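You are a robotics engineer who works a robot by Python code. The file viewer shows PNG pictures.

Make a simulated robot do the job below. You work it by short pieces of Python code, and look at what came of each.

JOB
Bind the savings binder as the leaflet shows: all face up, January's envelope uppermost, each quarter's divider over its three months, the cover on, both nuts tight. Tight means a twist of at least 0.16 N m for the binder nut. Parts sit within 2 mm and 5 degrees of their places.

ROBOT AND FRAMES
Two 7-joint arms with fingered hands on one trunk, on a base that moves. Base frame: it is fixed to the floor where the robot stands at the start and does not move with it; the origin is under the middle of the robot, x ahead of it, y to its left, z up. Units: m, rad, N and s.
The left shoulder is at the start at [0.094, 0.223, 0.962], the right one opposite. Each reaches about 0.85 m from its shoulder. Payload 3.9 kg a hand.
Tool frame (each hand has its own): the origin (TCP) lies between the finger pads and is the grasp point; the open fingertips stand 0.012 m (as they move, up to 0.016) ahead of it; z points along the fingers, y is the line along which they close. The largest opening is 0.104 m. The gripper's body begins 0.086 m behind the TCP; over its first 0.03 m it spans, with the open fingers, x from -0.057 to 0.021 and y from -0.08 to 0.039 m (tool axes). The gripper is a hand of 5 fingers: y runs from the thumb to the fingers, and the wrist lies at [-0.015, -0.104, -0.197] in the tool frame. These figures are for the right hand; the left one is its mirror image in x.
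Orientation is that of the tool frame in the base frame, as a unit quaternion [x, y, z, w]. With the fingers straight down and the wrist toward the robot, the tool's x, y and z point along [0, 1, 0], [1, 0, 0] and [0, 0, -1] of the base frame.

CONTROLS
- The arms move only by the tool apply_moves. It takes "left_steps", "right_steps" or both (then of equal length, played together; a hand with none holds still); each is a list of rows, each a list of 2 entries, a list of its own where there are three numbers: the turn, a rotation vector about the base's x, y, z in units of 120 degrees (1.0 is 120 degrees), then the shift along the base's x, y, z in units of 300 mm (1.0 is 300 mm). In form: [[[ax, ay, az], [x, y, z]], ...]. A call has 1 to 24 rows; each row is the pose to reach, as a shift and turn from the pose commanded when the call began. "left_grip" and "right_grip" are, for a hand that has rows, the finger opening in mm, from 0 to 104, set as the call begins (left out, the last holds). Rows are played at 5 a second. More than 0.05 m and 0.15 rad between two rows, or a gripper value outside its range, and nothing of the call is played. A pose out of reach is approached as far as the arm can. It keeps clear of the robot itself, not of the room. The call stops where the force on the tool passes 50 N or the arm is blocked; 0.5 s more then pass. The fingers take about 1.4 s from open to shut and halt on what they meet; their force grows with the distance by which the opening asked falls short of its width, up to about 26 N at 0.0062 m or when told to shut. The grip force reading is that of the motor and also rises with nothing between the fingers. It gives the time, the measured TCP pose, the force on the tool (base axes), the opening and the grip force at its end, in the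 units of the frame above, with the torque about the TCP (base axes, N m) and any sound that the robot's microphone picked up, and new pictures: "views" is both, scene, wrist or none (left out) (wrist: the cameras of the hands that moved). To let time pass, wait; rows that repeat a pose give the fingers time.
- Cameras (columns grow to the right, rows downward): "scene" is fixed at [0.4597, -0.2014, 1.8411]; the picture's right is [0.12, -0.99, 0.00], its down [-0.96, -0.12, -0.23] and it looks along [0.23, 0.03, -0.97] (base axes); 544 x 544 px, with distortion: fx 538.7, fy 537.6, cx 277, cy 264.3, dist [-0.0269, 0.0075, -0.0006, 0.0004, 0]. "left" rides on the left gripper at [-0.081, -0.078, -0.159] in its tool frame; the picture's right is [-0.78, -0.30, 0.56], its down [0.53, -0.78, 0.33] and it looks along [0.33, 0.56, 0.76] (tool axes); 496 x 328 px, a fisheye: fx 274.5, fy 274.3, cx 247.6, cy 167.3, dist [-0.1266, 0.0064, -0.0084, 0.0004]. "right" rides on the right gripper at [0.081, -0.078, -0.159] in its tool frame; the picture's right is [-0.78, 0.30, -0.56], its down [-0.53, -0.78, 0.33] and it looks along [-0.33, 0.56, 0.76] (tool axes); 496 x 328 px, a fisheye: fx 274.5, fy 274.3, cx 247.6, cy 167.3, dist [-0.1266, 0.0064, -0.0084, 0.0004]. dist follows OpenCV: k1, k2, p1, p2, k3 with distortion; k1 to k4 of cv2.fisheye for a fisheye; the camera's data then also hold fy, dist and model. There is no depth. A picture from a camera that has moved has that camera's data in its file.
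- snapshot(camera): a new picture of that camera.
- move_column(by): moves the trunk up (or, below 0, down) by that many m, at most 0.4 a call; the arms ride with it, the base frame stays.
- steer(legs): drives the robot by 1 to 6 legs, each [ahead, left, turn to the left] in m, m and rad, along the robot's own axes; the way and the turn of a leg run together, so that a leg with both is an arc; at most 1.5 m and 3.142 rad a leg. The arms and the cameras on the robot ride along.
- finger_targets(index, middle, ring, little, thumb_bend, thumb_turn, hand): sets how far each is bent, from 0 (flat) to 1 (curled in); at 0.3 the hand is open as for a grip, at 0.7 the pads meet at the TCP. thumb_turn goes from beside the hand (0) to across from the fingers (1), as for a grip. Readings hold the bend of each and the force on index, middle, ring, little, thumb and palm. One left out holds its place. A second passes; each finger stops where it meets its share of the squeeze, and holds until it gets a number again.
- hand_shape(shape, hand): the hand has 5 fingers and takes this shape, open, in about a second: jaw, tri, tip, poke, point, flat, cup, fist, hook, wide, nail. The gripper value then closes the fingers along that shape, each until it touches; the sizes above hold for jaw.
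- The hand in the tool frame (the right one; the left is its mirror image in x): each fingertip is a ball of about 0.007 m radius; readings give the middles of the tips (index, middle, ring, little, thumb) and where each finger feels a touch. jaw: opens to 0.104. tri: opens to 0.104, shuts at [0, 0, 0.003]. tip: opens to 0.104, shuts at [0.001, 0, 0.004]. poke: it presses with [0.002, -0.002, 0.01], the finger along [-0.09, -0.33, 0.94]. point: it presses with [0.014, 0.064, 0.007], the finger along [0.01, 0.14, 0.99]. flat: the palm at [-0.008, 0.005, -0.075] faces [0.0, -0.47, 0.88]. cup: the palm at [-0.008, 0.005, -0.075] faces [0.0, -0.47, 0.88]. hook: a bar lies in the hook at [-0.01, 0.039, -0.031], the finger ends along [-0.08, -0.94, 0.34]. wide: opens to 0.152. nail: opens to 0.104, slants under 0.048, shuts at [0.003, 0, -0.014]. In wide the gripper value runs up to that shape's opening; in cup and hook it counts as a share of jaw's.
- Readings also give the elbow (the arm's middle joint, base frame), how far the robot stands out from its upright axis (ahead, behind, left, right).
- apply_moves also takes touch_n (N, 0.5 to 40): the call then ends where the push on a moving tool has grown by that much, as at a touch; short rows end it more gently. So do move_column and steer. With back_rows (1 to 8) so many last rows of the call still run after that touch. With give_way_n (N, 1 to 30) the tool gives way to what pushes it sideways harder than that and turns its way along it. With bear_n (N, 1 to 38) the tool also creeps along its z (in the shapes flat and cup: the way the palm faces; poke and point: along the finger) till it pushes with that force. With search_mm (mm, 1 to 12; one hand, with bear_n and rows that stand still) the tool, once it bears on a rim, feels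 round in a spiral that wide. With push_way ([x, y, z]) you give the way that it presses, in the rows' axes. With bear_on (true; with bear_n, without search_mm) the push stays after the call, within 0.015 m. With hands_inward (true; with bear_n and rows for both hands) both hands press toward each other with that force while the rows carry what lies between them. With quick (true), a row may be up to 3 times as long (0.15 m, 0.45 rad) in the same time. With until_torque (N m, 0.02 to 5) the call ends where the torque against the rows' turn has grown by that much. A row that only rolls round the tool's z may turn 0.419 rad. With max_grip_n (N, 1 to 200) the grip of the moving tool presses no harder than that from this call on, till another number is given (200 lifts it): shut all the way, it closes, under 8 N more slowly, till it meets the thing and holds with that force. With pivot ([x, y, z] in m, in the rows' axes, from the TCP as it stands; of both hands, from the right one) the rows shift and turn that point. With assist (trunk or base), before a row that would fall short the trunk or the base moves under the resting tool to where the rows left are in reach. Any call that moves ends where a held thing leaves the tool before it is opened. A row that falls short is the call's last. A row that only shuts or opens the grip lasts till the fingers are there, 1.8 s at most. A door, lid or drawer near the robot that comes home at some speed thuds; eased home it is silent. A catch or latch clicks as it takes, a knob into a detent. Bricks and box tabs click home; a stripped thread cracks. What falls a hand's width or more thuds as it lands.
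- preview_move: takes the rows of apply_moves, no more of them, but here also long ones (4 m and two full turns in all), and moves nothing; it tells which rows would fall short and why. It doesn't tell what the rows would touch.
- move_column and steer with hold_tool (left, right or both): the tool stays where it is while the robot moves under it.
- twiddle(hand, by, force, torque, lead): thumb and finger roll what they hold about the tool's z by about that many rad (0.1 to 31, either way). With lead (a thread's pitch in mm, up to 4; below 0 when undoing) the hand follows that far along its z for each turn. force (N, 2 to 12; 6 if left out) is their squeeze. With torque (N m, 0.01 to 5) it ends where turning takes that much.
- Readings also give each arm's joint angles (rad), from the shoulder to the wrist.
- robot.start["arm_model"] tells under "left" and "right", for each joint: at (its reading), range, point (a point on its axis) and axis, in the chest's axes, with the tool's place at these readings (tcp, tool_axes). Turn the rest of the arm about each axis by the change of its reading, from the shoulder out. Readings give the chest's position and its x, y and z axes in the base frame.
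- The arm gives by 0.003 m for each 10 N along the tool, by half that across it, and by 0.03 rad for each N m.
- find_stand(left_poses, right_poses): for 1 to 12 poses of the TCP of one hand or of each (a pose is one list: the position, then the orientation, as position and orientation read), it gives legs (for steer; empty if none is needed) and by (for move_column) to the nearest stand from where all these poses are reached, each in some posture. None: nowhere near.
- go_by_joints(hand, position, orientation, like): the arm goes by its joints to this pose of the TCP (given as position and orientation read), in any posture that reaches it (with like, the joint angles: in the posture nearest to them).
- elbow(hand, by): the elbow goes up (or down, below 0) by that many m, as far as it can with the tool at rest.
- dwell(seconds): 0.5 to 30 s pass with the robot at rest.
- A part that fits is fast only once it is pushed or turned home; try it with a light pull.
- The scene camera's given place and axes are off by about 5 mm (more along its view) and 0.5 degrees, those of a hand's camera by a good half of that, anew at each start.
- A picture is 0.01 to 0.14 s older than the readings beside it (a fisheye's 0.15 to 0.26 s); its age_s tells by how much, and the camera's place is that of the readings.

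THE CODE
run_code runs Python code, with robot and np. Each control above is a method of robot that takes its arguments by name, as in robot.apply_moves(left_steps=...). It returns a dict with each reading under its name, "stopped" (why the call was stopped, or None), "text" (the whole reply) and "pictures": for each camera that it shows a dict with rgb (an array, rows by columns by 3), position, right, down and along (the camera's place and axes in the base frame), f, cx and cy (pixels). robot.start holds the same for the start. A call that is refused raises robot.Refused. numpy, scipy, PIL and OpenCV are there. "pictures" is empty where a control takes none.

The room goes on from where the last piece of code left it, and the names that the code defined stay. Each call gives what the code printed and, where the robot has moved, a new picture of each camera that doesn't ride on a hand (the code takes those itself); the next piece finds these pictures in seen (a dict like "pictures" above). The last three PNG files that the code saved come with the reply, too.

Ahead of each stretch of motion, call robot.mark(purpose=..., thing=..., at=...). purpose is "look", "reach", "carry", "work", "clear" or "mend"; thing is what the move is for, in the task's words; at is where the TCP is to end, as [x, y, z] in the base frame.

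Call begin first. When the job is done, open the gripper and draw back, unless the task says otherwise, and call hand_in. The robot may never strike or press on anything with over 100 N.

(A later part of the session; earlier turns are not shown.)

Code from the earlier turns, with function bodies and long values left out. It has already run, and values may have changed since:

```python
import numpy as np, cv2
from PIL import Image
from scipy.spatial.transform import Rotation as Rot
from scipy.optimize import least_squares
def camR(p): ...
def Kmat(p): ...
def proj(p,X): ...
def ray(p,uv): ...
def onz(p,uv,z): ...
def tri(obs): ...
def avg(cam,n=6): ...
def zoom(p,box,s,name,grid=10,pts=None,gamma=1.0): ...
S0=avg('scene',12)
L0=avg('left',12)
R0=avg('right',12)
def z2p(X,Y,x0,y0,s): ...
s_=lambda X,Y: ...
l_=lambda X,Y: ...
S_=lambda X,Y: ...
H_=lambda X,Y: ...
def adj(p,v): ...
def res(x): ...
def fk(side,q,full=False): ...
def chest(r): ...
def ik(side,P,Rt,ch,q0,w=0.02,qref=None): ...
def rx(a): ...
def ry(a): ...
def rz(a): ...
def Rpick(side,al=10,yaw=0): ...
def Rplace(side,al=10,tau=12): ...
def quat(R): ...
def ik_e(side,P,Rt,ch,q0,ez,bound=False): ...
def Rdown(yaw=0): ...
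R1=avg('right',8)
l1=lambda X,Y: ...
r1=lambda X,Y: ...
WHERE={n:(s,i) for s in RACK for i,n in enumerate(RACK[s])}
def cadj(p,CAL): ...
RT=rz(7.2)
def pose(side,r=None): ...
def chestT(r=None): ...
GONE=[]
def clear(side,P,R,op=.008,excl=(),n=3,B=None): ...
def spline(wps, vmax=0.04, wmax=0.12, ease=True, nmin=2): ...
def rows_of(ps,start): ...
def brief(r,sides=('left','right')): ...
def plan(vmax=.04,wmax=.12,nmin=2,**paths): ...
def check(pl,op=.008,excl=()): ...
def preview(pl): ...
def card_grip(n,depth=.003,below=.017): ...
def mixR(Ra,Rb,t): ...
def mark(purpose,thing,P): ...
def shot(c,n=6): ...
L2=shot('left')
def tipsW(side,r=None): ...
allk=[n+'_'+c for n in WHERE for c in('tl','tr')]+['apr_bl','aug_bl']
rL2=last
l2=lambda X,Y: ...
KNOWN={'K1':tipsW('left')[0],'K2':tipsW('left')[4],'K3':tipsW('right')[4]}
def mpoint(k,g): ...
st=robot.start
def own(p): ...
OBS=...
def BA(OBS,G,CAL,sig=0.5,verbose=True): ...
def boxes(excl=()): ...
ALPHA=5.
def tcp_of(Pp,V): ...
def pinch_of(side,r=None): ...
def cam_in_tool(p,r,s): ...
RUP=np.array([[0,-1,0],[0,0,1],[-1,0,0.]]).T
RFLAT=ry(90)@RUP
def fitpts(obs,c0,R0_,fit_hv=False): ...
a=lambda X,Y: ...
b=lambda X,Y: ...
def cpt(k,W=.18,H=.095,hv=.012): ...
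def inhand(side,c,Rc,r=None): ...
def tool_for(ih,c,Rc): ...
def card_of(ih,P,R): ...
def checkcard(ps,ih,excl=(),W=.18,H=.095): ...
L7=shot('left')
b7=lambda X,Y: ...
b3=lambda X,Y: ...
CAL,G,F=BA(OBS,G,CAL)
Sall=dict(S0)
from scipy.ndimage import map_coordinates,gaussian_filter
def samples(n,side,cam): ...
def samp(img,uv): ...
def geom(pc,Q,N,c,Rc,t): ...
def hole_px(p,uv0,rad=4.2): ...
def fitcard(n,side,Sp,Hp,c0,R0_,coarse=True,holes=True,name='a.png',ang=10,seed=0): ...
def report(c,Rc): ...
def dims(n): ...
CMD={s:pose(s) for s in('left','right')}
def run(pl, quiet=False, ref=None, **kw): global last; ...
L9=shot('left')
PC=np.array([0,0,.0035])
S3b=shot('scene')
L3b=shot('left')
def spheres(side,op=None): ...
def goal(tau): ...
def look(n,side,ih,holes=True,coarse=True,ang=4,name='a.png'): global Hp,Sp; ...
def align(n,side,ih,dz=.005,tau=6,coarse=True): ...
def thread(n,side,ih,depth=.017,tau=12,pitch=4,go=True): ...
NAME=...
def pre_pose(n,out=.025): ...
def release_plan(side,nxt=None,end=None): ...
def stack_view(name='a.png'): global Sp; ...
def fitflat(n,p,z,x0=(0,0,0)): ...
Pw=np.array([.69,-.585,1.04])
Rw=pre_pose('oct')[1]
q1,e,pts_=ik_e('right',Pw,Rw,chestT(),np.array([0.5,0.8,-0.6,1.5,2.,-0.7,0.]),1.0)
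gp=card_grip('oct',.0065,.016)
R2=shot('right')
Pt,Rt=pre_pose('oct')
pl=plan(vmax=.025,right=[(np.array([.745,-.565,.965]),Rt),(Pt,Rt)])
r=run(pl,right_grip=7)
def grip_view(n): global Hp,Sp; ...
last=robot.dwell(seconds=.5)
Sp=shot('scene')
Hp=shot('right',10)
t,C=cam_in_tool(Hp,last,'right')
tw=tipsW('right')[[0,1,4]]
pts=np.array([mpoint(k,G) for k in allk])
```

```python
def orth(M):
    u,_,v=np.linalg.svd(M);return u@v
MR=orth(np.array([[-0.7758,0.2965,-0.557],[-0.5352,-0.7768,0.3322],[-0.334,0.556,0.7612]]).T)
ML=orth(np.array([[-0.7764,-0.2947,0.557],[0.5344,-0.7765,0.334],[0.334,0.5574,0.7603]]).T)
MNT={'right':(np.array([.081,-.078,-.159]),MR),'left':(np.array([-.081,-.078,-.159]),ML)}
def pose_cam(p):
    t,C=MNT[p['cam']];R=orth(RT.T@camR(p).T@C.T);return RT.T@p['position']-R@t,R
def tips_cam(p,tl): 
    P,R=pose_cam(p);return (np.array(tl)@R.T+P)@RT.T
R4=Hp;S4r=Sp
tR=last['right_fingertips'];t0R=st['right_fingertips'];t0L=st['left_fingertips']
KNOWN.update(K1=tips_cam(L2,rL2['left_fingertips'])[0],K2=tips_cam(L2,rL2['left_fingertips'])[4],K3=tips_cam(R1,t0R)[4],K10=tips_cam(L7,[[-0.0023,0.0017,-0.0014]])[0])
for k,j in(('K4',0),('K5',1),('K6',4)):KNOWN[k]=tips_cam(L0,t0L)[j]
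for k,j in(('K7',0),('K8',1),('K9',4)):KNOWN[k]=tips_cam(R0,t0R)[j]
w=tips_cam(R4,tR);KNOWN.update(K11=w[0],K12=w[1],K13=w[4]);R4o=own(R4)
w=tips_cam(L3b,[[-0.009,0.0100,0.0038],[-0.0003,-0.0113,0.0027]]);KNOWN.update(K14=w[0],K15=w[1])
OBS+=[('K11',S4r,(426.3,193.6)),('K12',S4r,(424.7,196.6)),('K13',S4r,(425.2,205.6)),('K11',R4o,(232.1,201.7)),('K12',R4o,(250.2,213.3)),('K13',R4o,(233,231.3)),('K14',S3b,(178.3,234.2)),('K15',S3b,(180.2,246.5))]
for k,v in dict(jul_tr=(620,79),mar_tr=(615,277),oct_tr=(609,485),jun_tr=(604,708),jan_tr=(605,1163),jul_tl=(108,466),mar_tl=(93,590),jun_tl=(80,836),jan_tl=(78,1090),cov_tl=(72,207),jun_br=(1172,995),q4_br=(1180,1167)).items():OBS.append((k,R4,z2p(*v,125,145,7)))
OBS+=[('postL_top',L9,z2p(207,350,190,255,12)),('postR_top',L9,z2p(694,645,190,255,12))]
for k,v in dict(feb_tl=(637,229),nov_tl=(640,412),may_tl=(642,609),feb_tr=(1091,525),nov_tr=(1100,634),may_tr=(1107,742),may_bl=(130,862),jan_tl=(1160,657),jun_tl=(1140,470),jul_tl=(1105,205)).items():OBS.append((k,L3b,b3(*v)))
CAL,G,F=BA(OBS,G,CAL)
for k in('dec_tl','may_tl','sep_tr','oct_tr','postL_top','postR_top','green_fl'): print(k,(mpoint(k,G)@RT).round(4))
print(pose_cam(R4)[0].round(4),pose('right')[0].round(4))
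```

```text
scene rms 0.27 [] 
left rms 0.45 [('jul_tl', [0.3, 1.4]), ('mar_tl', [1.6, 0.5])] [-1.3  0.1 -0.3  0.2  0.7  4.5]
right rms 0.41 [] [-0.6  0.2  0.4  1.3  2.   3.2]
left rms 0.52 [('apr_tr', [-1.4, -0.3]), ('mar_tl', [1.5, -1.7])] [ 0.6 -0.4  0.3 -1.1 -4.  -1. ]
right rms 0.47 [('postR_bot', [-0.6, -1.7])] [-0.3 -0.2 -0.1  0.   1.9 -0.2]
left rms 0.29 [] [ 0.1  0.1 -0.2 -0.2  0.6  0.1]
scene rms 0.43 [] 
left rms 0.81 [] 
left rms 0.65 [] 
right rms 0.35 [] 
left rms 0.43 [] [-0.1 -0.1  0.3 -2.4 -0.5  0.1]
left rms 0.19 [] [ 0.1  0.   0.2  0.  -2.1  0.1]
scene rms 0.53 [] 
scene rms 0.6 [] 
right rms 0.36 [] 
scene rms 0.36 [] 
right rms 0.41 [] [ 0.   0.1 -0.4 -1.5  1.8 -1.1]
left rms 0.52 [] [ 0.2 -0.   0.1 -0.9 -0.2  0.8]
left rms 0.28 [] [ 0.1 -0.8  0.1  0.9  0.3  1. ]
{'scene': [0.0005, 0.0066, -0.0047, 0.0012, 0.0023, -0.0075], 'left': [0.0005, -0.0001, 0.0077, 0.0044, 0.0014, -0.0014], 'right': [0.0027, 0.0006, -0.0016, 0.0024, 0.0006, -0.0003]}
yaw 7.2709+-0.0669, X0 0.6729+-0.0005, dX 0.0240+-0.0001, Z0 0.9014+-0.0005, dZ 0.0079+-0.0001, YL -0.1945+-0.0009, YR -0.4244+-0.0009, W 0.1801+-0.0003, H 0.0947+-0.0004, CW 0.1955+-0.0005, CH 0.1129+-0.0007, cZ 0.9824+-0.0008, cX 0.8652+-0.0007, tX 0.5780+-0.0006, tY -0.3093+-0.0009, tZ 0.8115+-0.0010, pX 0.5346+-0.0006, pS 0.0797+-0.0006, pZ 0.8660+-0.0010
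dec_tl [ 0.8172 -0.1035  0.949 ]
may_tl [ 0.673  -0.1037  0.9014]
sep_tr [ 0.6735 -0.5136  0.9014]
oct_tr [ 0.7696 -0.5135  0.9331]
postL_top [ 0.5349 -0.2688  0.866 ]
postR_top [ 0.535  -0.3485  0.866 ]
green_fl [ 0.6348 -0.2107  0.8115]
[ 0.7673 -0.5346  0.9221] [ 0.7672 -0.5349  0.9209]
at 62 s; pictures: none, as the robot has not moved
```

```python
pw=onz(cadj(S0,CAL),[(280.9,330.72),(325.1,330.92)],.866)@RT;POST=pw.mean(0);PYAW=np.degrees(np.arctan2(-(pw[0,0]-pw[1,0]),pw[0,1]-pw[1,1]));print(POST,PYAW,np.linalg.norm(pw[0]-pw[1]))
def insert(n,d=(0,0,0),depth=.0065):
    s=WHERE[n][0];V=Rpick(s,ALPHA);gp=card_grip(n,depth,.016)+d
    off=pose_cam(Hp)[0]-pose(s)[0];print('cam - reading',(off*1000).round(1))
    Pt,Rt=tcp_of(gp,V);Pt=Pt-off;sg=1 if s=='left' else -1
    mark('reach',NAME[n],gp)
    r=run(plan(vmax=.009,**{s:[(Pt+[0,sg*.014,0],Rt),(Pt,Rt)]}));print(r[s+'_fingertips'])
    return r
def pinch(n):
    s=WHERE[n][0];r=run({s:[pose(s)]},**{s+'_grip':0});print(r[s+'_fingertips'],r[s+'_touch']);return r
insert('oct');grip_view('oct')
```

```text
[ 0.53507567 -0.30860624  0.866     ] 0.01563204227723554 0.08024495911579892
cam - reading [0.1 0.3 1.2]
t 62.6 stopped: None []
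  right P [ 0.77   -0.5094  0.9145] F [-0.6 -0.8  0.4] M [ 0.03  0.02 -0.03] open 0.0071 grip 0.1 ff [0.0, 0.6, 0.0, 0.0, 0.0, 0.0] q [ 0.33  0.59 -0.28  1.33  2.18 -0.71 -0.08] elb [ 0.341 -0.703  0.949]
   vs target mm [ 1.   1.3 -1.7] vs tracked [-0.2 -1.   1.8] [ 0.18 -0.17 -0.12]
[[0.0084, 0.0098, 0.0035], [-0.0098, 0.0093, 0.0039], [-0.0255, -0.0075, -0.056], [-0.036, -0.0084, -0.062], [0.0, -0.0114, 0.0023]]
cam in tool [ 0.0818 -0.0786 -0.1591]
box 381 163
at 63 s; pictures: scene, b.png
```

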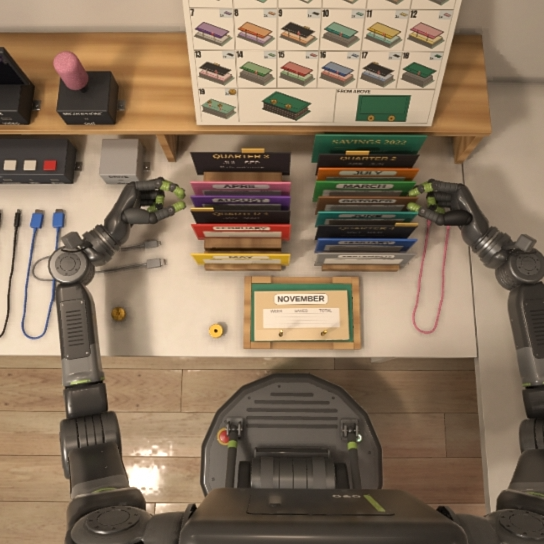

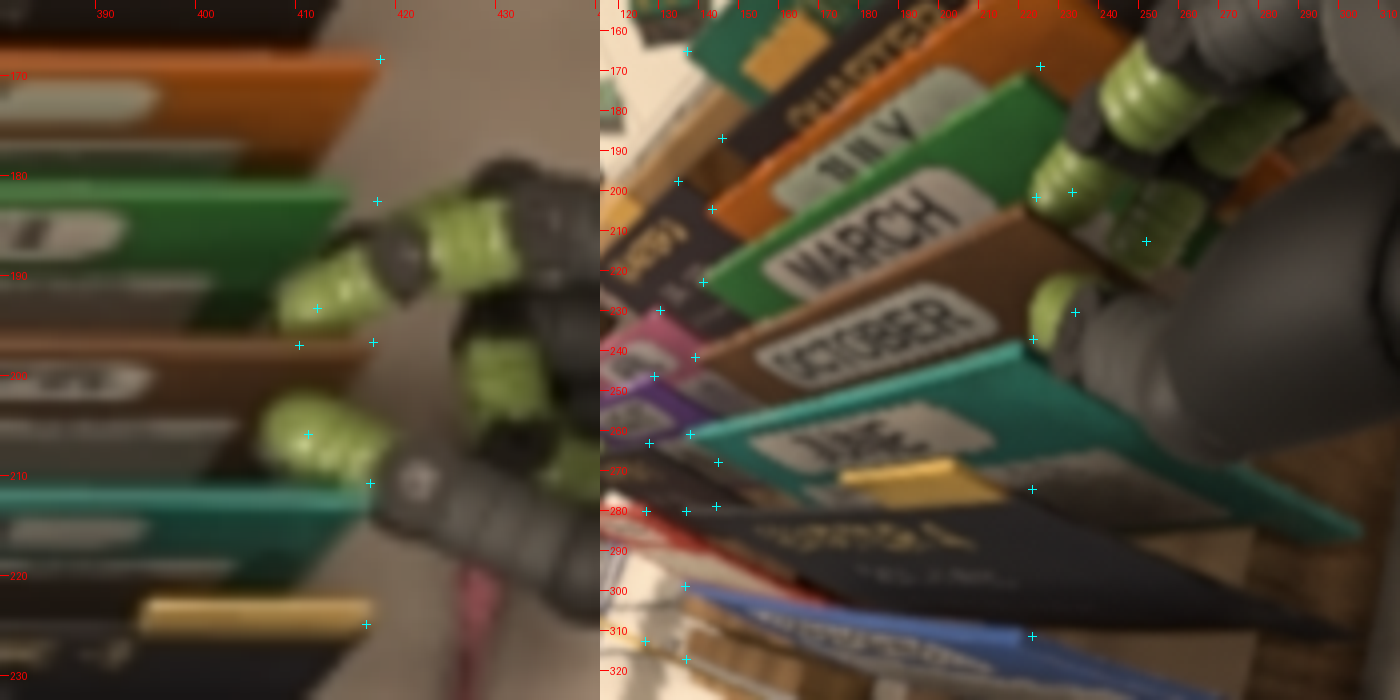

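```python
def carry_plan(n,hover=.02,lift=.107,tau=6):
    s=WHERE[n][0];sg=1 if s=='left' else -1;W,H,hv,t=dims(n)
    P,R=pose(s);top=(RT.T@mpoint(n+'_tl',G)+RT.T@mpoint(n+'_tr',G))/2
    c0=top+[-t/2,0,-H+hv];c0[0]=P[0]-t/2+(R@PC)[0]
    if n not in GONE:GONE.append(n)
    ih=inhand(s,c0,RUP);Pe,Re=tool_for(ih,POST+[0,0,hover],goal(tau))
    P1=P+[0,0,lift];mid=np.array([.55*Pe[0]+.45*P1[0],.45*P1[1]+.55*Pe[1],max(P1[2]-.03,.975)])
    pl=plan(vmax=.036,wmax=.125,**{s:[(P+[0,0,lift*.85],R),(P1+[-.012,-sg*.003,.004],mixR(R,Re,.1)),(mid,mixR(R,Re,.6)),(Pe+[0,0,.015],Re),(Pe,Re)]})
    check(pl);checkcard(pl[s],ih,W=W,H=H);return pl,ih
pinch('oct')
pl,ih=carry_plan('oct')
```

```text
t 63.7 stopped: None []
  right P [ 0.7698 -0.5093  0.9143] F [ 0.2  0.7 -0.8] M [ 0.   -0.04  0.01] open 0.0 grip 25.8 ff [11.6, 13.2, 0.1, 0.0, 23.8, 0.0] q [ 0.33  0.59 -0.29  1.33  2.18 -0.71 -0.08] elb [ 0.338 -0.705  0.949]
   vs target mm [-0.2  0.1 -0.2] vs tracked [-0.3 -0.8  1.6] [ 0.08 -0.05 -0.13]
[[0.0051, 0.0062, 0.0035], [-0.0078, 0.005, 0.0035], [-0.0255, -0.0069, -0.0592], [-0.0355, -0.0075, -0.0662], [-0.0013, -0.0065, 0.0018]] [[0.005, 0.0018, 0.0031], [-0.0082, 0.0016, 0.0032], None, None, [-0.0011, -0.0017, 0.0033]]
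right 18 rows; min clearance (np.float64(-1.5), 'mar', 6, 0) end [(np.float64(30.8), 'tray', 7), (np.float64(40.0), 'table', 7), (np.float64(41.9), 'sep', 4)]
card clearance [(22, 'jun'), (22, 'jun'), (22, 'jun'), (22, 'jun'), (24, 'jun'), (26, 'q4'), (28, 'q4'), (40, 'jan'), (46, 'sep'), (52, 'may'), (64, 'may'), (73, 'may'), (76, 'may'), (70, 'may'), (62, 'may'), (58, 'may'), (56, 'may'), (54, 'may')]
at 64 s; pictures: scene
```

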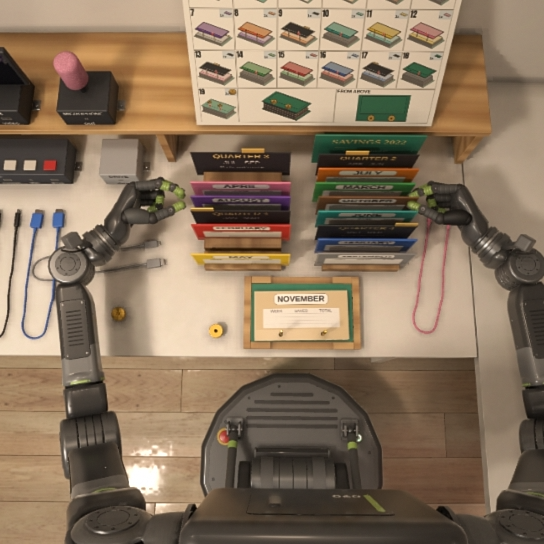

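```python
mark('carry',NAME['oct'],pl['right'][-1][0]-[0,0,.03])
r=run(pl);print(r['right_fingertips'])
ih=look('oct','right',ih,holes=False,ang=4)
```

```text
t 67.9 stopped: None []
  right P [ 0.6007 -0.3935  0.89  ] F [ 0.4 -0.1  0.1] M [ 0.01 -0.    0.  ] open 0.0 grip 25.7 ff [12.6, 12.9, 0.0, 0.0, 25.0, 0.0] q [ 0.74  0.97 -1.09  1.9   1.69 -0.92  2.03] elb [ 0.377 -0.789  1.058]
   vs target mm [ 0.7  1.  -2. ] vs tracked [ 0.4  0.2 -0.4] [-0.01  0.11  0.05]
[[0.0068, 0.0054, 0.0046], [-0.0078, 0.005, 0.0035], [-0.0252, -0.0047, -0.0649], [-0.0371, -0.005, -0.0703], [-0.0001, -0.0061, 0.002]]
fit ['scene 52/64 med 0.68', 'right 42/42 med 0.39'] hole res px []
holes - post tips (mm): L [-2.9 -0.3 20.2] R [-5.2 -0.2 17.5] rot vs flat [ 1.9 -0.6 -1.6]
in-hand change mm [-4.5 -0.9 -0.8] deg [2.1 1.3 5.3]
at 68 s; pictures: scene, a.png
```

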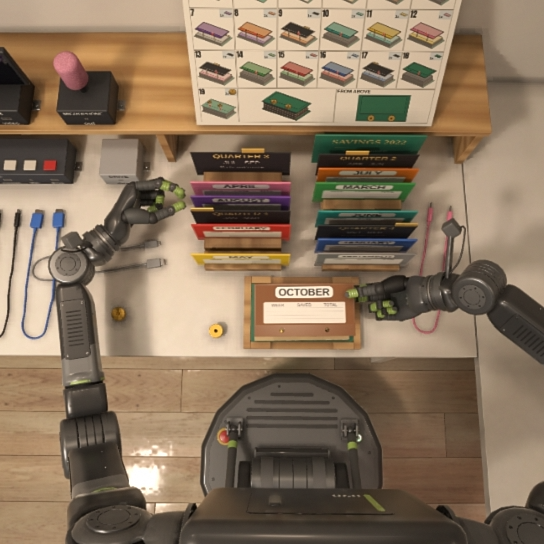

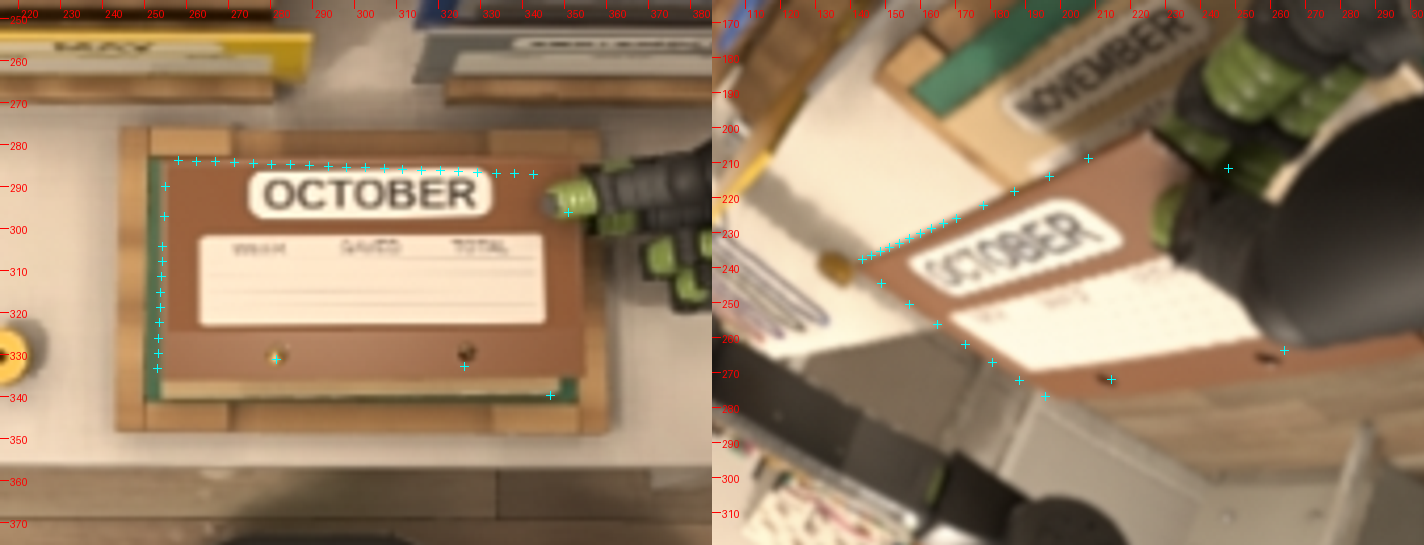

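```python
def feat(a):
    a=np.log(a+15); m=a.mean(-1,keepdims=True); return np.concatenate([(a-m)*3,m],-1)
def fitcard(n,side,Sp,Hp,c0,R0_,coarse=True,holes=False,name='a.png',ang=4,seed=0,extra=None):
    W,H,hv,t=dims(n); sg=1 if side=='right' else -1; piv=np.array([(W/2-.008)*sg,H-hv-.016,0])
    V_=[(cadj(p,CAL),p['rgb'].astype(float))+samples(n,side,p['cam']) for p in(Sp,Hp)]
    def un(x):
        R=R0_@Rot.from_rotvec(x[3:]).as_matrix(); return c0+R0_@(piv+x[:3])-R@piv,R
    x=np.zeros(6)
    if coarse:
        rng=np.random.default_rng(seed);maps=[]
        for pc,img,Q,N in V_:
            # plain border colour of the card: between the label and the ends, and beside the panel
            pts=np.array([(-sg*u,v,0) for u in np.linspace(.058,.08,5) for v in np.linspace(H-hv-.024,H-hv-.008,4)]+[(u,v,0) for u in np.linspace(-.025,.025,6) for v in(0,.004)])
            f_=feat(samp(img,proj(pc,(pts@R0_.T+c0)@RT.T)));d=np.linalg.norm(f_[:,None]-f_[None],axis=2);ref=f_[np.sort(d,1)[:,:len(d)//2].sum(1).argmin()]
            dd=feat(img)-ref;dd[...,3]*=.6;maps.append(np.exp(-(dd**2).sum(-1)/(2*.13**2)))
        ms=lambda m,uv:map_coordinates(m,[uv[:,1],uv[:,0]],order=1,mode='nearest')
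        def score(x,d):
            c,R=un(x); s=0
            for (pc,img,Q,N),m in zip(V_,maps):
                uv,nn,_,_=geom(pc,Q,N,c,R,t); s+=np.mean([np.mean(ms(m,uv-k*d*nn)-ms(m,uv+k*d*nn)) for k in(.5,1)])
            return s-.015*((x[:3]/.003)**2).sum()-.008*((x[3:]/np.radians(ang))**2).sum()
        sd=np.r_[.002,.002,.0015,np.radians([ang,ang,ang*.6])]; mu=x
        for it in range(12):
            Xs=mu+sd*rng.standard_normal((160 if it<4 else 80,6));Xs[0]=mu; sc=np.array([score(v,max(1.6,3.5-it*.3)) for v in Xs]); E=Xs[np.argsort(-sc)[:14]]; mu=.7*E.mean(0)+.3*E[0]; sd=.3*sd+.7*np.sqrt(((E-mu)**2).mean(0))
        x=mu
    for rg in(3,2.5,2.2,2.2):
        c,R=un(x); M=[]
        for pc,img,Q,N in V_:
            uv,nn,tg,_=geom(pc,Q,N,c,R,t); k_=1.3 if pc['cam']=='right' else 1; s=np.arange(-rg*k_,rg*k_+2,.1)
            pr=np.mean([samp(img,uv[:,None]+s[None,:,None]*nn[:,None]+k*tg[:,None]) for k in(-1.5,-.5,.5,1.5)],0)
            d=np.linalg.norm(pr-pr[:,:6].mean(1,keepdims=True),axis=2);off=[];ok=[];w=int(14*k_)
            for di in d:
                thr=max(9,.22*di[:-20].max());j=int(np.argmax(di>thr))
                if di[j]<=thr or j>len(s)-20: off.append(0);ok.append(False);continue
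                h=di[j:j+w].max()/2;j2=int(np.argmax(di>=h));off.append(s[j2]-.1*(di[j2]-h)/max(di[j2]-di[j2-1],1e-6));ok.append(h>7)
            ok=np.array(ok)&(uv[:,0]>2)&(uv[:,0]<img.shape[1]-3)&(uv[:,1]>2)&(uv[:,1]<img.shape[0]-3)
            M.append((uv+np.array(off)[:,None]*nn,nn,ok))
        def f(x):
            c,R=un(x); r=[w*(((geom(pc,Q,N,c,R,t)[0]-m)*nn).sum(1))[ok] for (pc,img,Q,N),(m,nn,ok),w in zip(V_,M,(1/.25,1/.6))]
            return np.concatenate(r+[x[:3]/.002,x[3:]/.05])
        x=least_squares(f,x,loss='cauchy' if rg<2.4 else 'soft_l1',x_scale=[.001]*3+[.01]*3).x
    c,R=un(x); out=[]
    for (pc,img,Q,N),(m,nn,ok) in zip(V_,M):
        e=((geom(pc,Q,N,c,R,t)[0]-m)*nn).sum(1); out.append('%s %d/%d med %.2f'%(pc['cam'],ok.sum(),len(ok),np.median(np.abs(e[ok]))))
        if pc['cam']=='scene': out.append('sides(t,b,l,r) '+str([round(float(np.median(e[ok&(N[:,a]==b)])),2) if (ok&(N[:,a]==b)).any() else None for a,b in((1,1),(1,-1),(0,-1),(0,1))]))
    print('fit',out)
    if name:
        ims=[]
        for (pc,img,Q,N),p in zip(V_,(Sp,Hp)):
            uv=np.r_[geom(pc,Q,N,c,R,t)[0][::3],proj(pc,(np.array([[-.04,0,0],[.04,0,0],piv])@R.T+c)@RT.T)]; m=(uv.min(0)+uv.max(0))/2; hw=(66,42) if p is Sp else (80,51)
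            ims.append(np.array(zoom(p,(int(m[0])-hw[0],int(m[1])-hw[1],int(m[0])+hw[0],int(m[1])+hw[1]),5.5 if p is Sp else 4.55,None,pts=uv,gamma=.8))[:460,:724])
        top=np.hstack(ims);bot=np.array(zoom(Sp,(267,322,340,340),20,None,grid=2,gamma=.8))[:,:top.shape[1]]
        Image.fromarray(np.vstack([top,bot]) if bot.shape[1]==top.shape[1] else top).save(name)
    return c,R
ih=inhand('right',*card_of(ih,*pose('right')))
c,Rc=fitcard('oct','right',Sp,Hp,POST+[0,0,.019],goal(6));report(c,Rc);ih=inhand('right',c,Rc);print(((tipsW('right')@RT-c)@Rc).round(4))
```

```text
fit ['scene 61/64 med 0.22', 'sides(t,b,l,r) [0.46, 0.19, 0.02, 1.48]', 'right 41/42 med 0.93']
holes - post tips (mm): L [-1.4 -4.1 20.3] R [-1.6 -3.8 27.2] rot vs flat [-4.9 -6.2  0.2]
[[ 0.0756  0.0727 -0.0194]
 [ 0.0779  0.0582 -0.0191]
 [ 0.1471  0.0464 -0.0069]
 [ 0.1535  0.0349 -0.0065]
 [ 0.0784  0.0659 -0.0079]]
at 68 s; pictures: a.png
```

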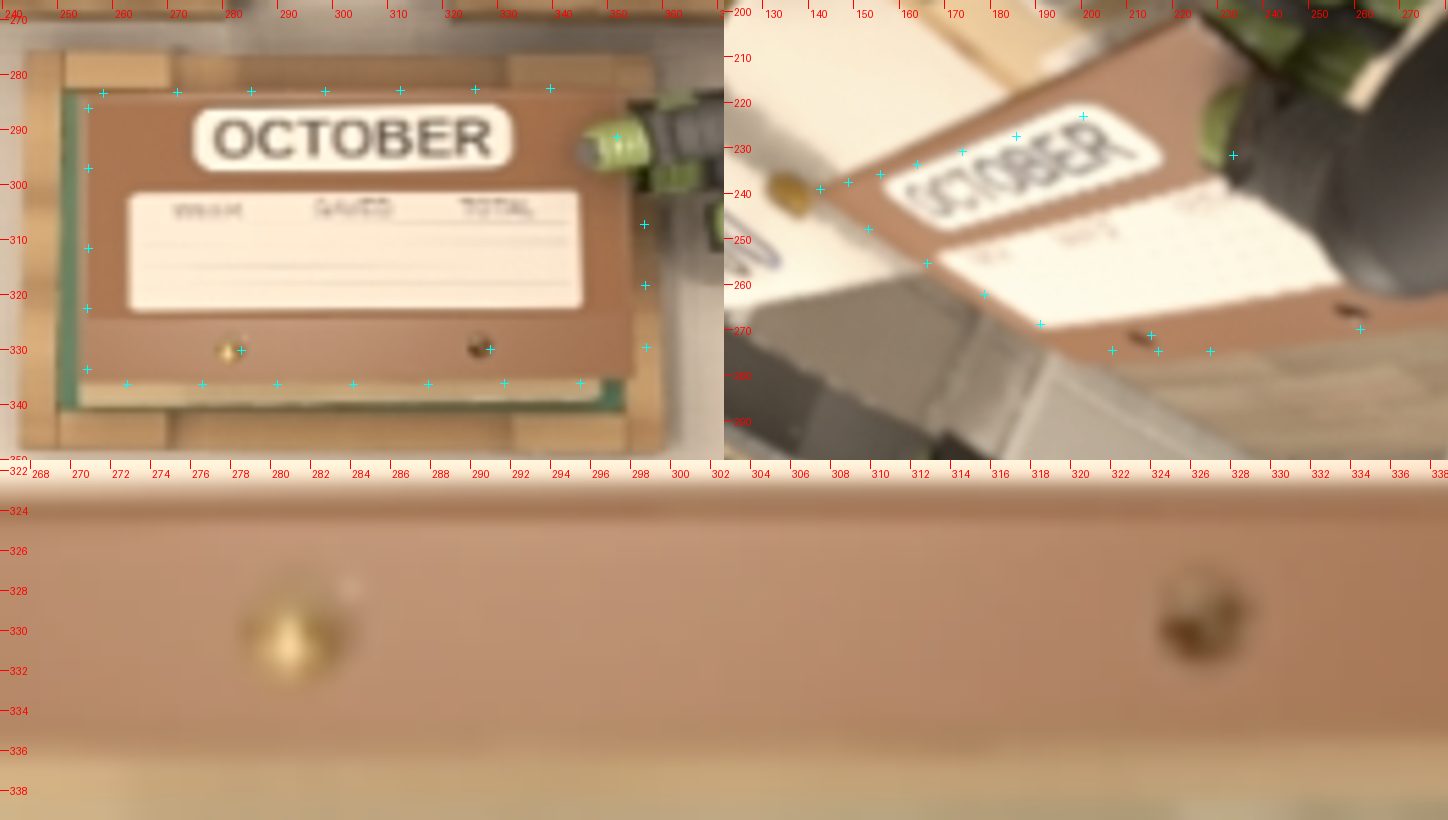

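```python
x=fitflat('nov',S4r,.817);c_=np.array([POST[0]+x[0],POST[1]+x[1],.817+x[3]]);R_=rz(PYAW+x[2])@RFLAT
def rect(p,c,R,us,vs):
    U,Vv=np.meshgrid(us,vs);Q=np.c_[U.ravel(),Vv.ravel(),0*U.ravel()];return samp(p['rgb'].astype(float),proj(cadj(p,CAL),(Q@R.T+c)@RT.T)).reshape(len(vs),len(us),3)
def cross(prof,ax,thr):
    i=np.where(np.diff((prof>thr).astype(int))!=0)[0];return [round(float(ax[j]+(thr-prof[j])/(prof[j+1]-prof[j])*(ax[j+1]-ax[j]))*1000,1) for j in i]
us=np.arange(-.1,.1,.0002);vs=np.arange(-.02,.095,.0002)
b=rect(S4r,c_,R_,us,np.linspace(.02,.035,8))[...,2].mean(0);print('u',cross(b,us,(np.median(b[400:600])+b[90:110].mean())/2))
b=rect(S4r,c_,R_,np.r_[np.linspace(-.07,-.062,5),np.linspace(.062,.07,5)],vs)[...,2].mean(1);print('v',cross(b,vs,(b[220:260].mean()+b[430:460].mean())/2))
b=rect(S4r,c_,R_,np.linspace(-.04,.04,25),vs)[...,2].mean(1);print('v mid',cross(b,vs,(b[220:260].mean()+b[500:508].mean())/2))
b=rect(S4r,c_,R_,us,np.linspace(.065,.07,3))[...,2].mean(0);print('u label',cross(b,us,(b.max()+b[130:160].mean())/2-8))
Image.fromarray(rect(S4r,c_,R_,us,vs[::-1]).astype(np.uint8)).save('b.png')
```

```text
nov centre off mm [-0.7  1.8] yaw 0.90 z by size 0.8214 (expected 0.8170)
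u [-73.2, 72.3]
v [12.9, 49.6]
v mid [12.7, 50.2, 58.3, 63.2, 73.8, 77.9]
u label [-51.3, -44.7, -30.0, -26.6, -22.5, -20.1, -12.9, -11.6, 31.6, 34.2, 44.7, 51.4]
at 68 s; pictures: b.png
```

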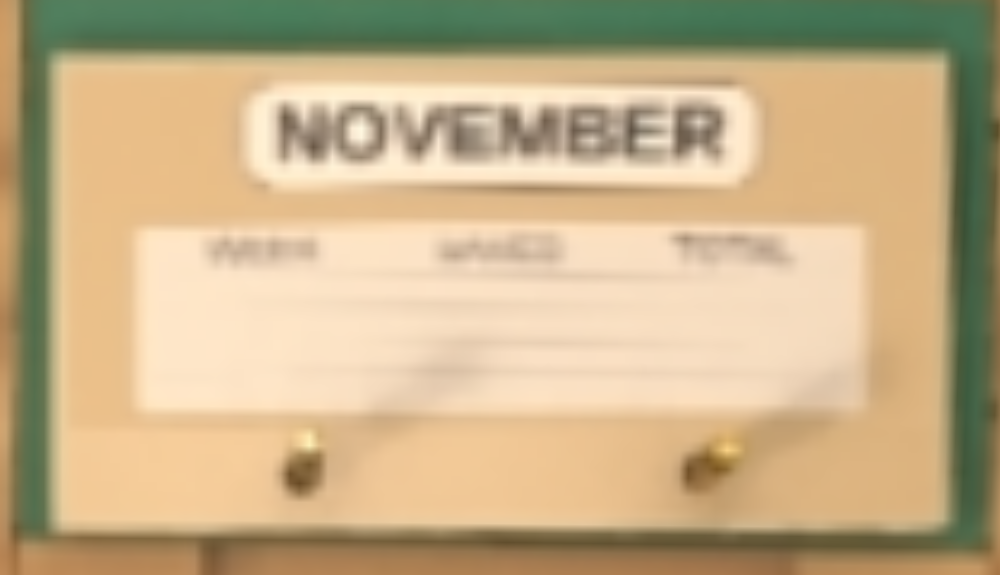

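```python
def samples2(n,side,cam):
    Q,N=samples(n,side,cam);K=np.ones(len(Q));sg=1 if side=='right' else -1;S=[]
    if n[0]!='q' and n!='cov':
        for u in np.linspace(-.066,.066,14):
            if cam=='scene' or sg*u<.02:S+=[(u,.050,0,-1),(u,.0128,0,1)]
        for v in np.linspace(.018,.045,7):
            S.append((-sg*.0728,v,sg,0))
            if cam=='scene':S.append((sg*.0728,v,-sg,0))
        S=np.array(S);Q=np.r_[Q,np.c_[S[:,:2],0*S[:,0]]];N=np.r_[N,np.c_[S[:,2:],0*S[:,0]]];K=np.r_[K,0*S[:,0]]
    return Q,N,K
def fitcard(n,side,Sp,Hp,c0,R0_,coarse=True,holes=False,name='a.png',ang=4,seed=0):
    W,H,hv,t=dims(n); sg=1 if side=='right' else -1
    Pc_,Rc_=pose_cam(Hp);tl=np.array(last[side+'_fingertips']);mid=Pc_+Rc_@((tl[0]+tl[1])/4+tl[4]/2)
    piv=R0_.T@(mid-c0);dn=piv[2]+t/2;piv[2]=-t/2;c0=c0+R0_[:,2]*dn
    V_=[(cadj(p,CAL),p['rgb'].astype(float))+samples2(n,side,p['cam']) for p in(Sp,Hp)]
    def un(x):
        R=R0_@Rot.from_rotvec(x[3:]).as_matrix(); return c0+R0_@(piv+x[:3])-R@piv,R
    x=np.zeros(6);PS=np.array([.002,.002,.0012])
    if coarse:
        rng=np.random.default_rng(seed);maps=[];ref0=None
        for pc,img,Q,N,K in V_:
            if ref0 is None:
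                pts=np.array([(-sg*u,v,0) for u in np.linspace(.06,.08,5) for v in np.linspace(H-hv-.024,H-hv-.008,4)])
                ref=ref0=np.median(feat(samp(img,proj(pc,(pts@R0_.T+c0)@RT.T))),0)
            else:
                pts=np.array([(-sg*u,v,0) for u in np.linspace(-.05,.085,20) for v in np.linspace(.0,H-hv-.003,14)]);f_=feat(samp(img,proj(pc,(pts@R0_.T+c0)@RT.T)))
                ref=np.median(f_[np.argsort((((f_-ref0)*[1,1,1,.6])**2).sum(1))[:60]],0)
            dd=feat(img)-ref;dd[...,3]*=.6;maps.append(np.exp(-(dd**2).sum(-1)/(2*.16**2)))
        ms=lambda m,uv:map_coordinates(m,[uv[:,1],uv[:,0]],order=1,mode='nearest')
        def score(x,d):
            c,R=un(x); s=0
            for (pc,img,Q,N,K),m in zip(V_,maps):
                uv,nn,_,_=geom(pc,Q,N,c,R,t*K); s+=np.mean([np.mean(ms(m,uv-k*d*nn)-ms(m,uv+k*d*nn)) for k in(.5,1)])
            return s-.01*((x[:3]/PS)**2).sum()-.01*((x[3:]/np.radians(ang))**2).sum()
        sd=np.r_[PS,np.radians([ang,ang,ang*.6])]; mu=x
        for it in range(12):
            Xs=mu+sd*rng.standard_normal((160 if it<4 else 80,6));Xs[0]=mu; sc=np.array([score(v,max(1.6,3.2-it*.3)) for v in Xs]); E=Xs[np.argsort(-sc)[:14]]; mu=.7*E.mean(0)+.3*E[0]; sd=.3*sd+.7*np.sqrt(((E-mu)**2).mean(0))
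        x=mu
    for rg in(2.8,2.4,2.1,2.1):
        c,R=un(x); M=[]
        for pc,img,Q,N,K in V_:
            uv,nn,tg,_=geom(pc,Q,N,c,R,t*K); k_=1.2 if pc['cam']=='right' else 1; s=np.arange(-rg*k_,rg*k_+2,.1)
            pr=np.mean([samp(img,uv[:,None]+s[None,:,None]*nn[:,None]+k*tg[:,None]) for k in(-1.5,-.5,.5,1.5)],0)
            d=np.linalg.norm(pr-pr[:,:6].mean(1,keepdims=True),axis=2);off=[];ok=[];w=int(15*k_)
            for di in d:
                thr=max(9,.22*di[:-20].max());j=int(np.argmax(di>thr))
                if di[j]<=thr or j>len(s)-20: off.append(0);ok.append(False);continue
                h=di[j:j+w].max()/2;j2=int(np.argmax(di>=h));off.append(s[j2]-.1*(di[j2]-h)/max(di[j2]-di[j2-1],1e-6));ok.append(h>7)
            ok=np.array(ok)&(uv[:,0]>2)&(uv[:,0]<img.shape[1]-3)&(uv[:,1]>2)&(uv[:,1]<img.shape[0]-3)
            M.append((uv+np.array(off)[:,None]*nn,nn,ok))
        def f(x):
            c,R=un(x); e=np.concatenate([w*(((geom(pc,Q,N,c,R,t*K)[0]-m)*nn).sum(1))[ok] for (pc,img,Q,N,K),(m,nn,ok),w in zip(V_,M,(1/.3,1/.7))])
            e=np.sign(e)*np.sqrt(np.log1p(e*e) if rg<2.3 else 2*(np.sqrt(1+e*e)-1))
            return np.r_[e,x[:3]/PS*[1,1,2],x[3:]/.05]
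        x=least_squares(f,x,x_scale=[.001]*3+[.01]*3).x
    c,R=un(x); out=[]
    for (pc,img,Q,N,K),(m,nn,ok) in zip(V_,M):
        e=((geom(pc,Q,N,c,R,t*K)[0]-m)*nn).sum(1); out.append('%s %d/%d med %.2f'%(pc['cam'],ok.sum(),len(ok),np.median(np.abs(e[ok]))))
        if pc['cam']=='scene': out.append(str([round(float(np.median(e[ok&(N[:,a]==b)&(K==k)])),2) if (ok&(N[:,a]==b)&(K==k)).any() else None for k in(1,0) for a,b in((1,1),(1,-1),(0,-1),(0,1))]))
    print('fit',out,'pinch in card mm',((R.T@(mid-c))*1000).round(1))
    if name:
        ims=[]
        for (pc,img,Q,N,K),p in zip(V_,(Sp,Hp)):
            uv=np.r_[geom(pc,Q,N,c,R,t*K)[0][::3],proj(pc,(np.array([[-.04,0,0],[.04,0,0],piv])@R.T+c)@RT.T)]; m=(uv.min(0)+uv.max(0))/2; hw=(66,42) if p is Sp else (80,51)
            ims.append(np.array(zoom(p,(int(m[0])-hw[0],int(m[1])-hw[1],int(m[0])+hw[0],int(m[1])+hw[1]),5.5 if p is Sp else 4.55,None,pts=uv,gamma=.8))[:460,:724])
        top=np.hstack(ims);bot=np.array(zoom(Sp,(267,324,340,337),20,None,grid=2,gamma=.8))[:,:top.shape[1]]
        Image.fromarray(np.vstack([top,bot])).save(name)
    return c,R
c,Rc=fitcard('oct','right',Sp,Hp,POST+[0,0,.019],goal(6));report(c,Rc);ih=inhand('right',c,Rc)
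```

```text
fit ['scene 105/106 med 0.27', '[1.07, -0.04, 0.66, 0.32, 0.06, 0.44, 0.18, 0.48]', 'right 67/67 med 0.33'] pinch in card mm [81.3 64.8 -1.2]
holes - post tips (mm): L [-1.1 -1.4 21.7] R [-0.2 -1.4 23. ] rot vs flat [-1.  -1.6  0.6]
at 68 s; pictures: a.png
```

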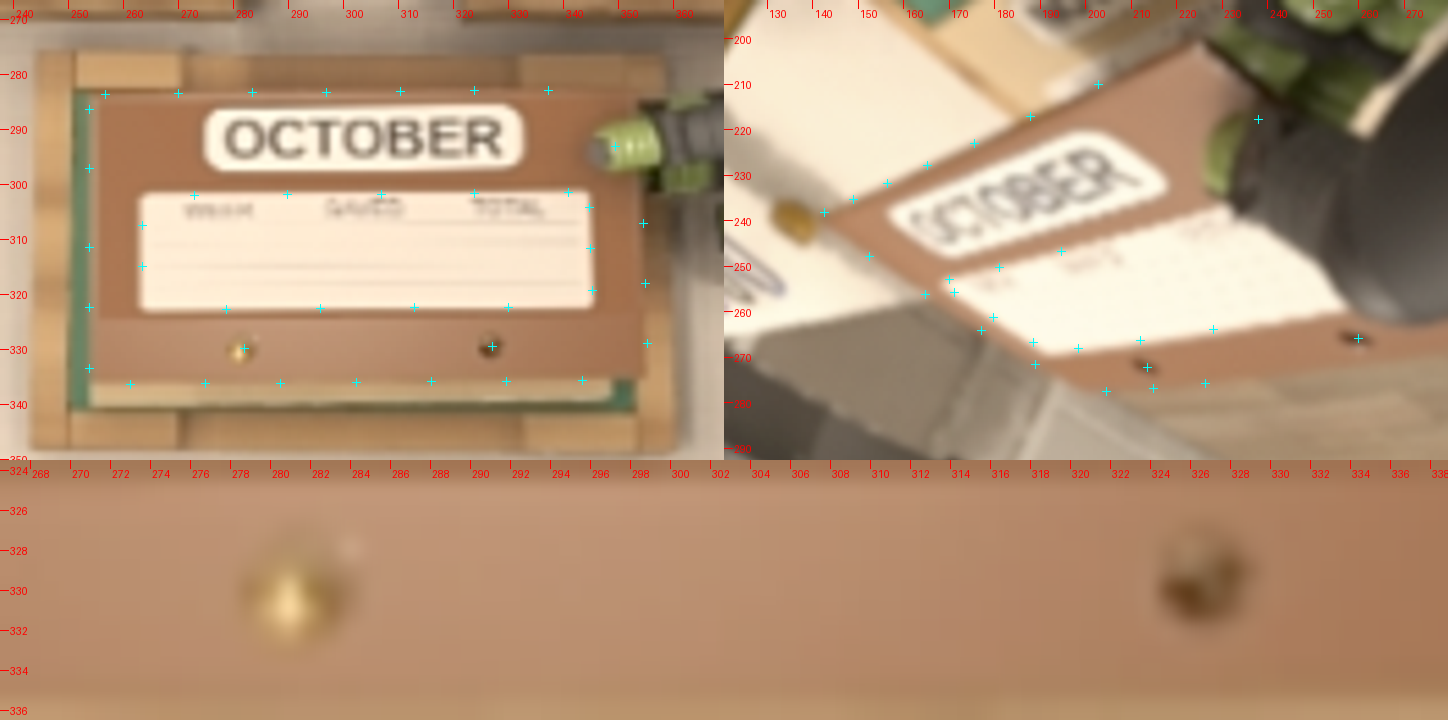

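```python
def align(n,side,ih,dz=.005,tau=5,coarse=True,d=(0,0,0)):
    r=run(plan(vmax=.006,wmax=.03,**{side:[tool_for(ih,POST+[0,0,dz]+np.array(d),goal(tau))]}));print(r[side+'_fingertips'][:2])
    return look(n,side,ih,holes=False,coarse=coarse,ang=1.5)
ih=align('oct','right',ih,tau=4,dz=.006)
```

```text
t 69.0 stopped: None []
  right P [ 0.5991 -0.3932  0.8742] F [-0.1 -0.2 -1.3] M [-0.01 -0.04 -0.02] open 0.0 grip 25.5 ff [7.4, 14.8, 0.1, 0.0, 21.9, 0.0] q [ 0.69  0.96 -1.1   1.9   1.67 -0.85  1.98] elb [ 0.368 -0.789  1.049]
   vs target mm [-1.3 -0.3 -0.7] vs tracked [-0.9 -0.2 -1.1] [0.1  0.09 0.29]
[[0.0107, 0.0046, 0.0039], [-0.0087, 0.0058, 0.0039]]
fit ['scene 106/106 med 0.37', '[0.52, 0.75, 0.62, 0.57, 0.19, 0.3, -0.08, 0.36]', 'right 55/67 med 0.77'] pinch in card mm [81.6 65.9 -2.3]
holes - post tips (mm): L [-3.1 -0.3 10.1] R [-1.9 -0.2  7.9] rot vs flat [ 1.6 -4.7  0.8]
in-hand change mm [-0.3 -3.7  0. ] deg [ 1.5 -0.2 -0.9]
at 69 s; pictures: scene, a.png
```

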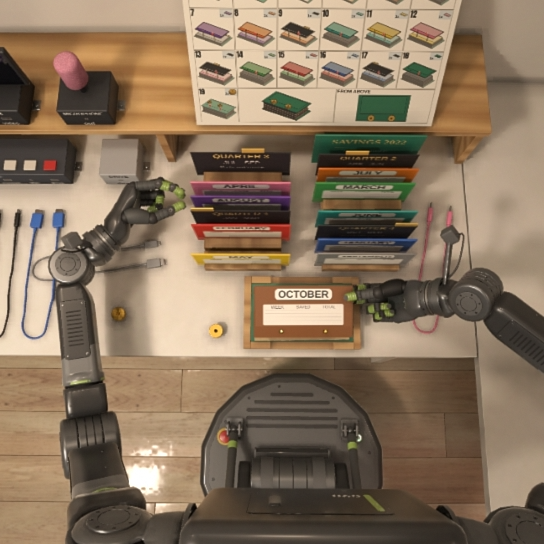

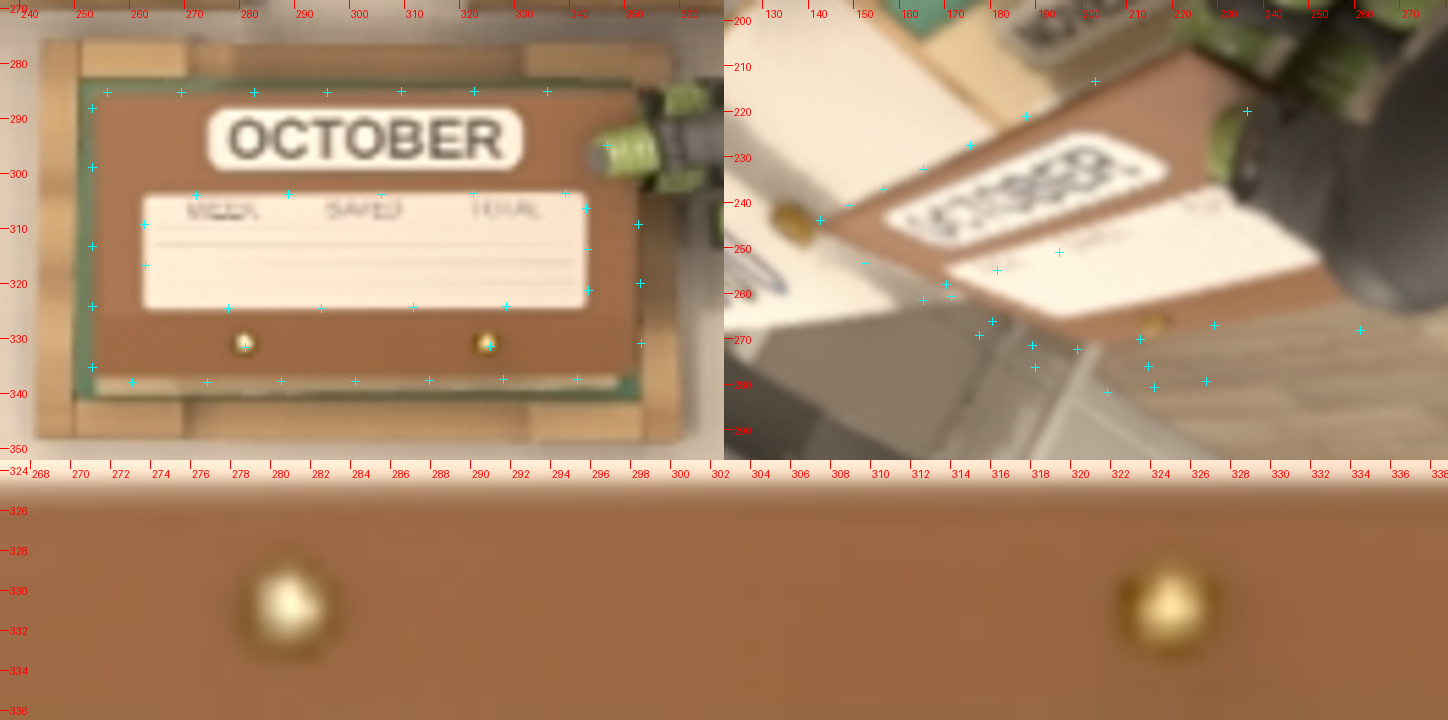

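```python
print(last['right_fingertips'],last['right_touch'],last['right_bend'])
c,Rc=fitcard('oct','right',Sp,Hp,POST+[0,0,-.003],goal(13),ang=3);report(c,Rc);ih=inhand('right',c,Rc)
zoom(Hp,(180,150,320,290),8,'b.png',gamma=.6,pts=proj(cadj(Hp,CAL),tips_cam(Hp,last['right_fingertips'])))
```

```text
[[0.0107, 0.0046, 0.0039], [-0.0087, 0.0058, 0.0039], [-0.0252, -0.0047, -0.0649], [-0.0371, -0.005, -0.0703], [-0.0016, -0.0064, 0.0017]] [[0.0098, 0.0004, 0.0034], [-0.0088, 0.0018, 0.0039], None, None, [-0.002, -0.0007, 0.002]] [0.7, 0.7, 1.0, 1.0, 0.7, 1.0]
fit ['scene 106/106 med 0.31', '[1.46, 0.15, 0.2, 0.42, 0.28, 0.71, 0.09, 0.88]', 'right 67/67 med 1.25'] pinch in card mm [80.4 66.5 -2. ]
holes - post tips (mm): L [-0.5 -0.8 -5.9] R [ 0.6 -0.7 -8.9] rot vs flat [  2.3 -19.5   0.5]
at 69 s; pictures: a.png, b.png
```

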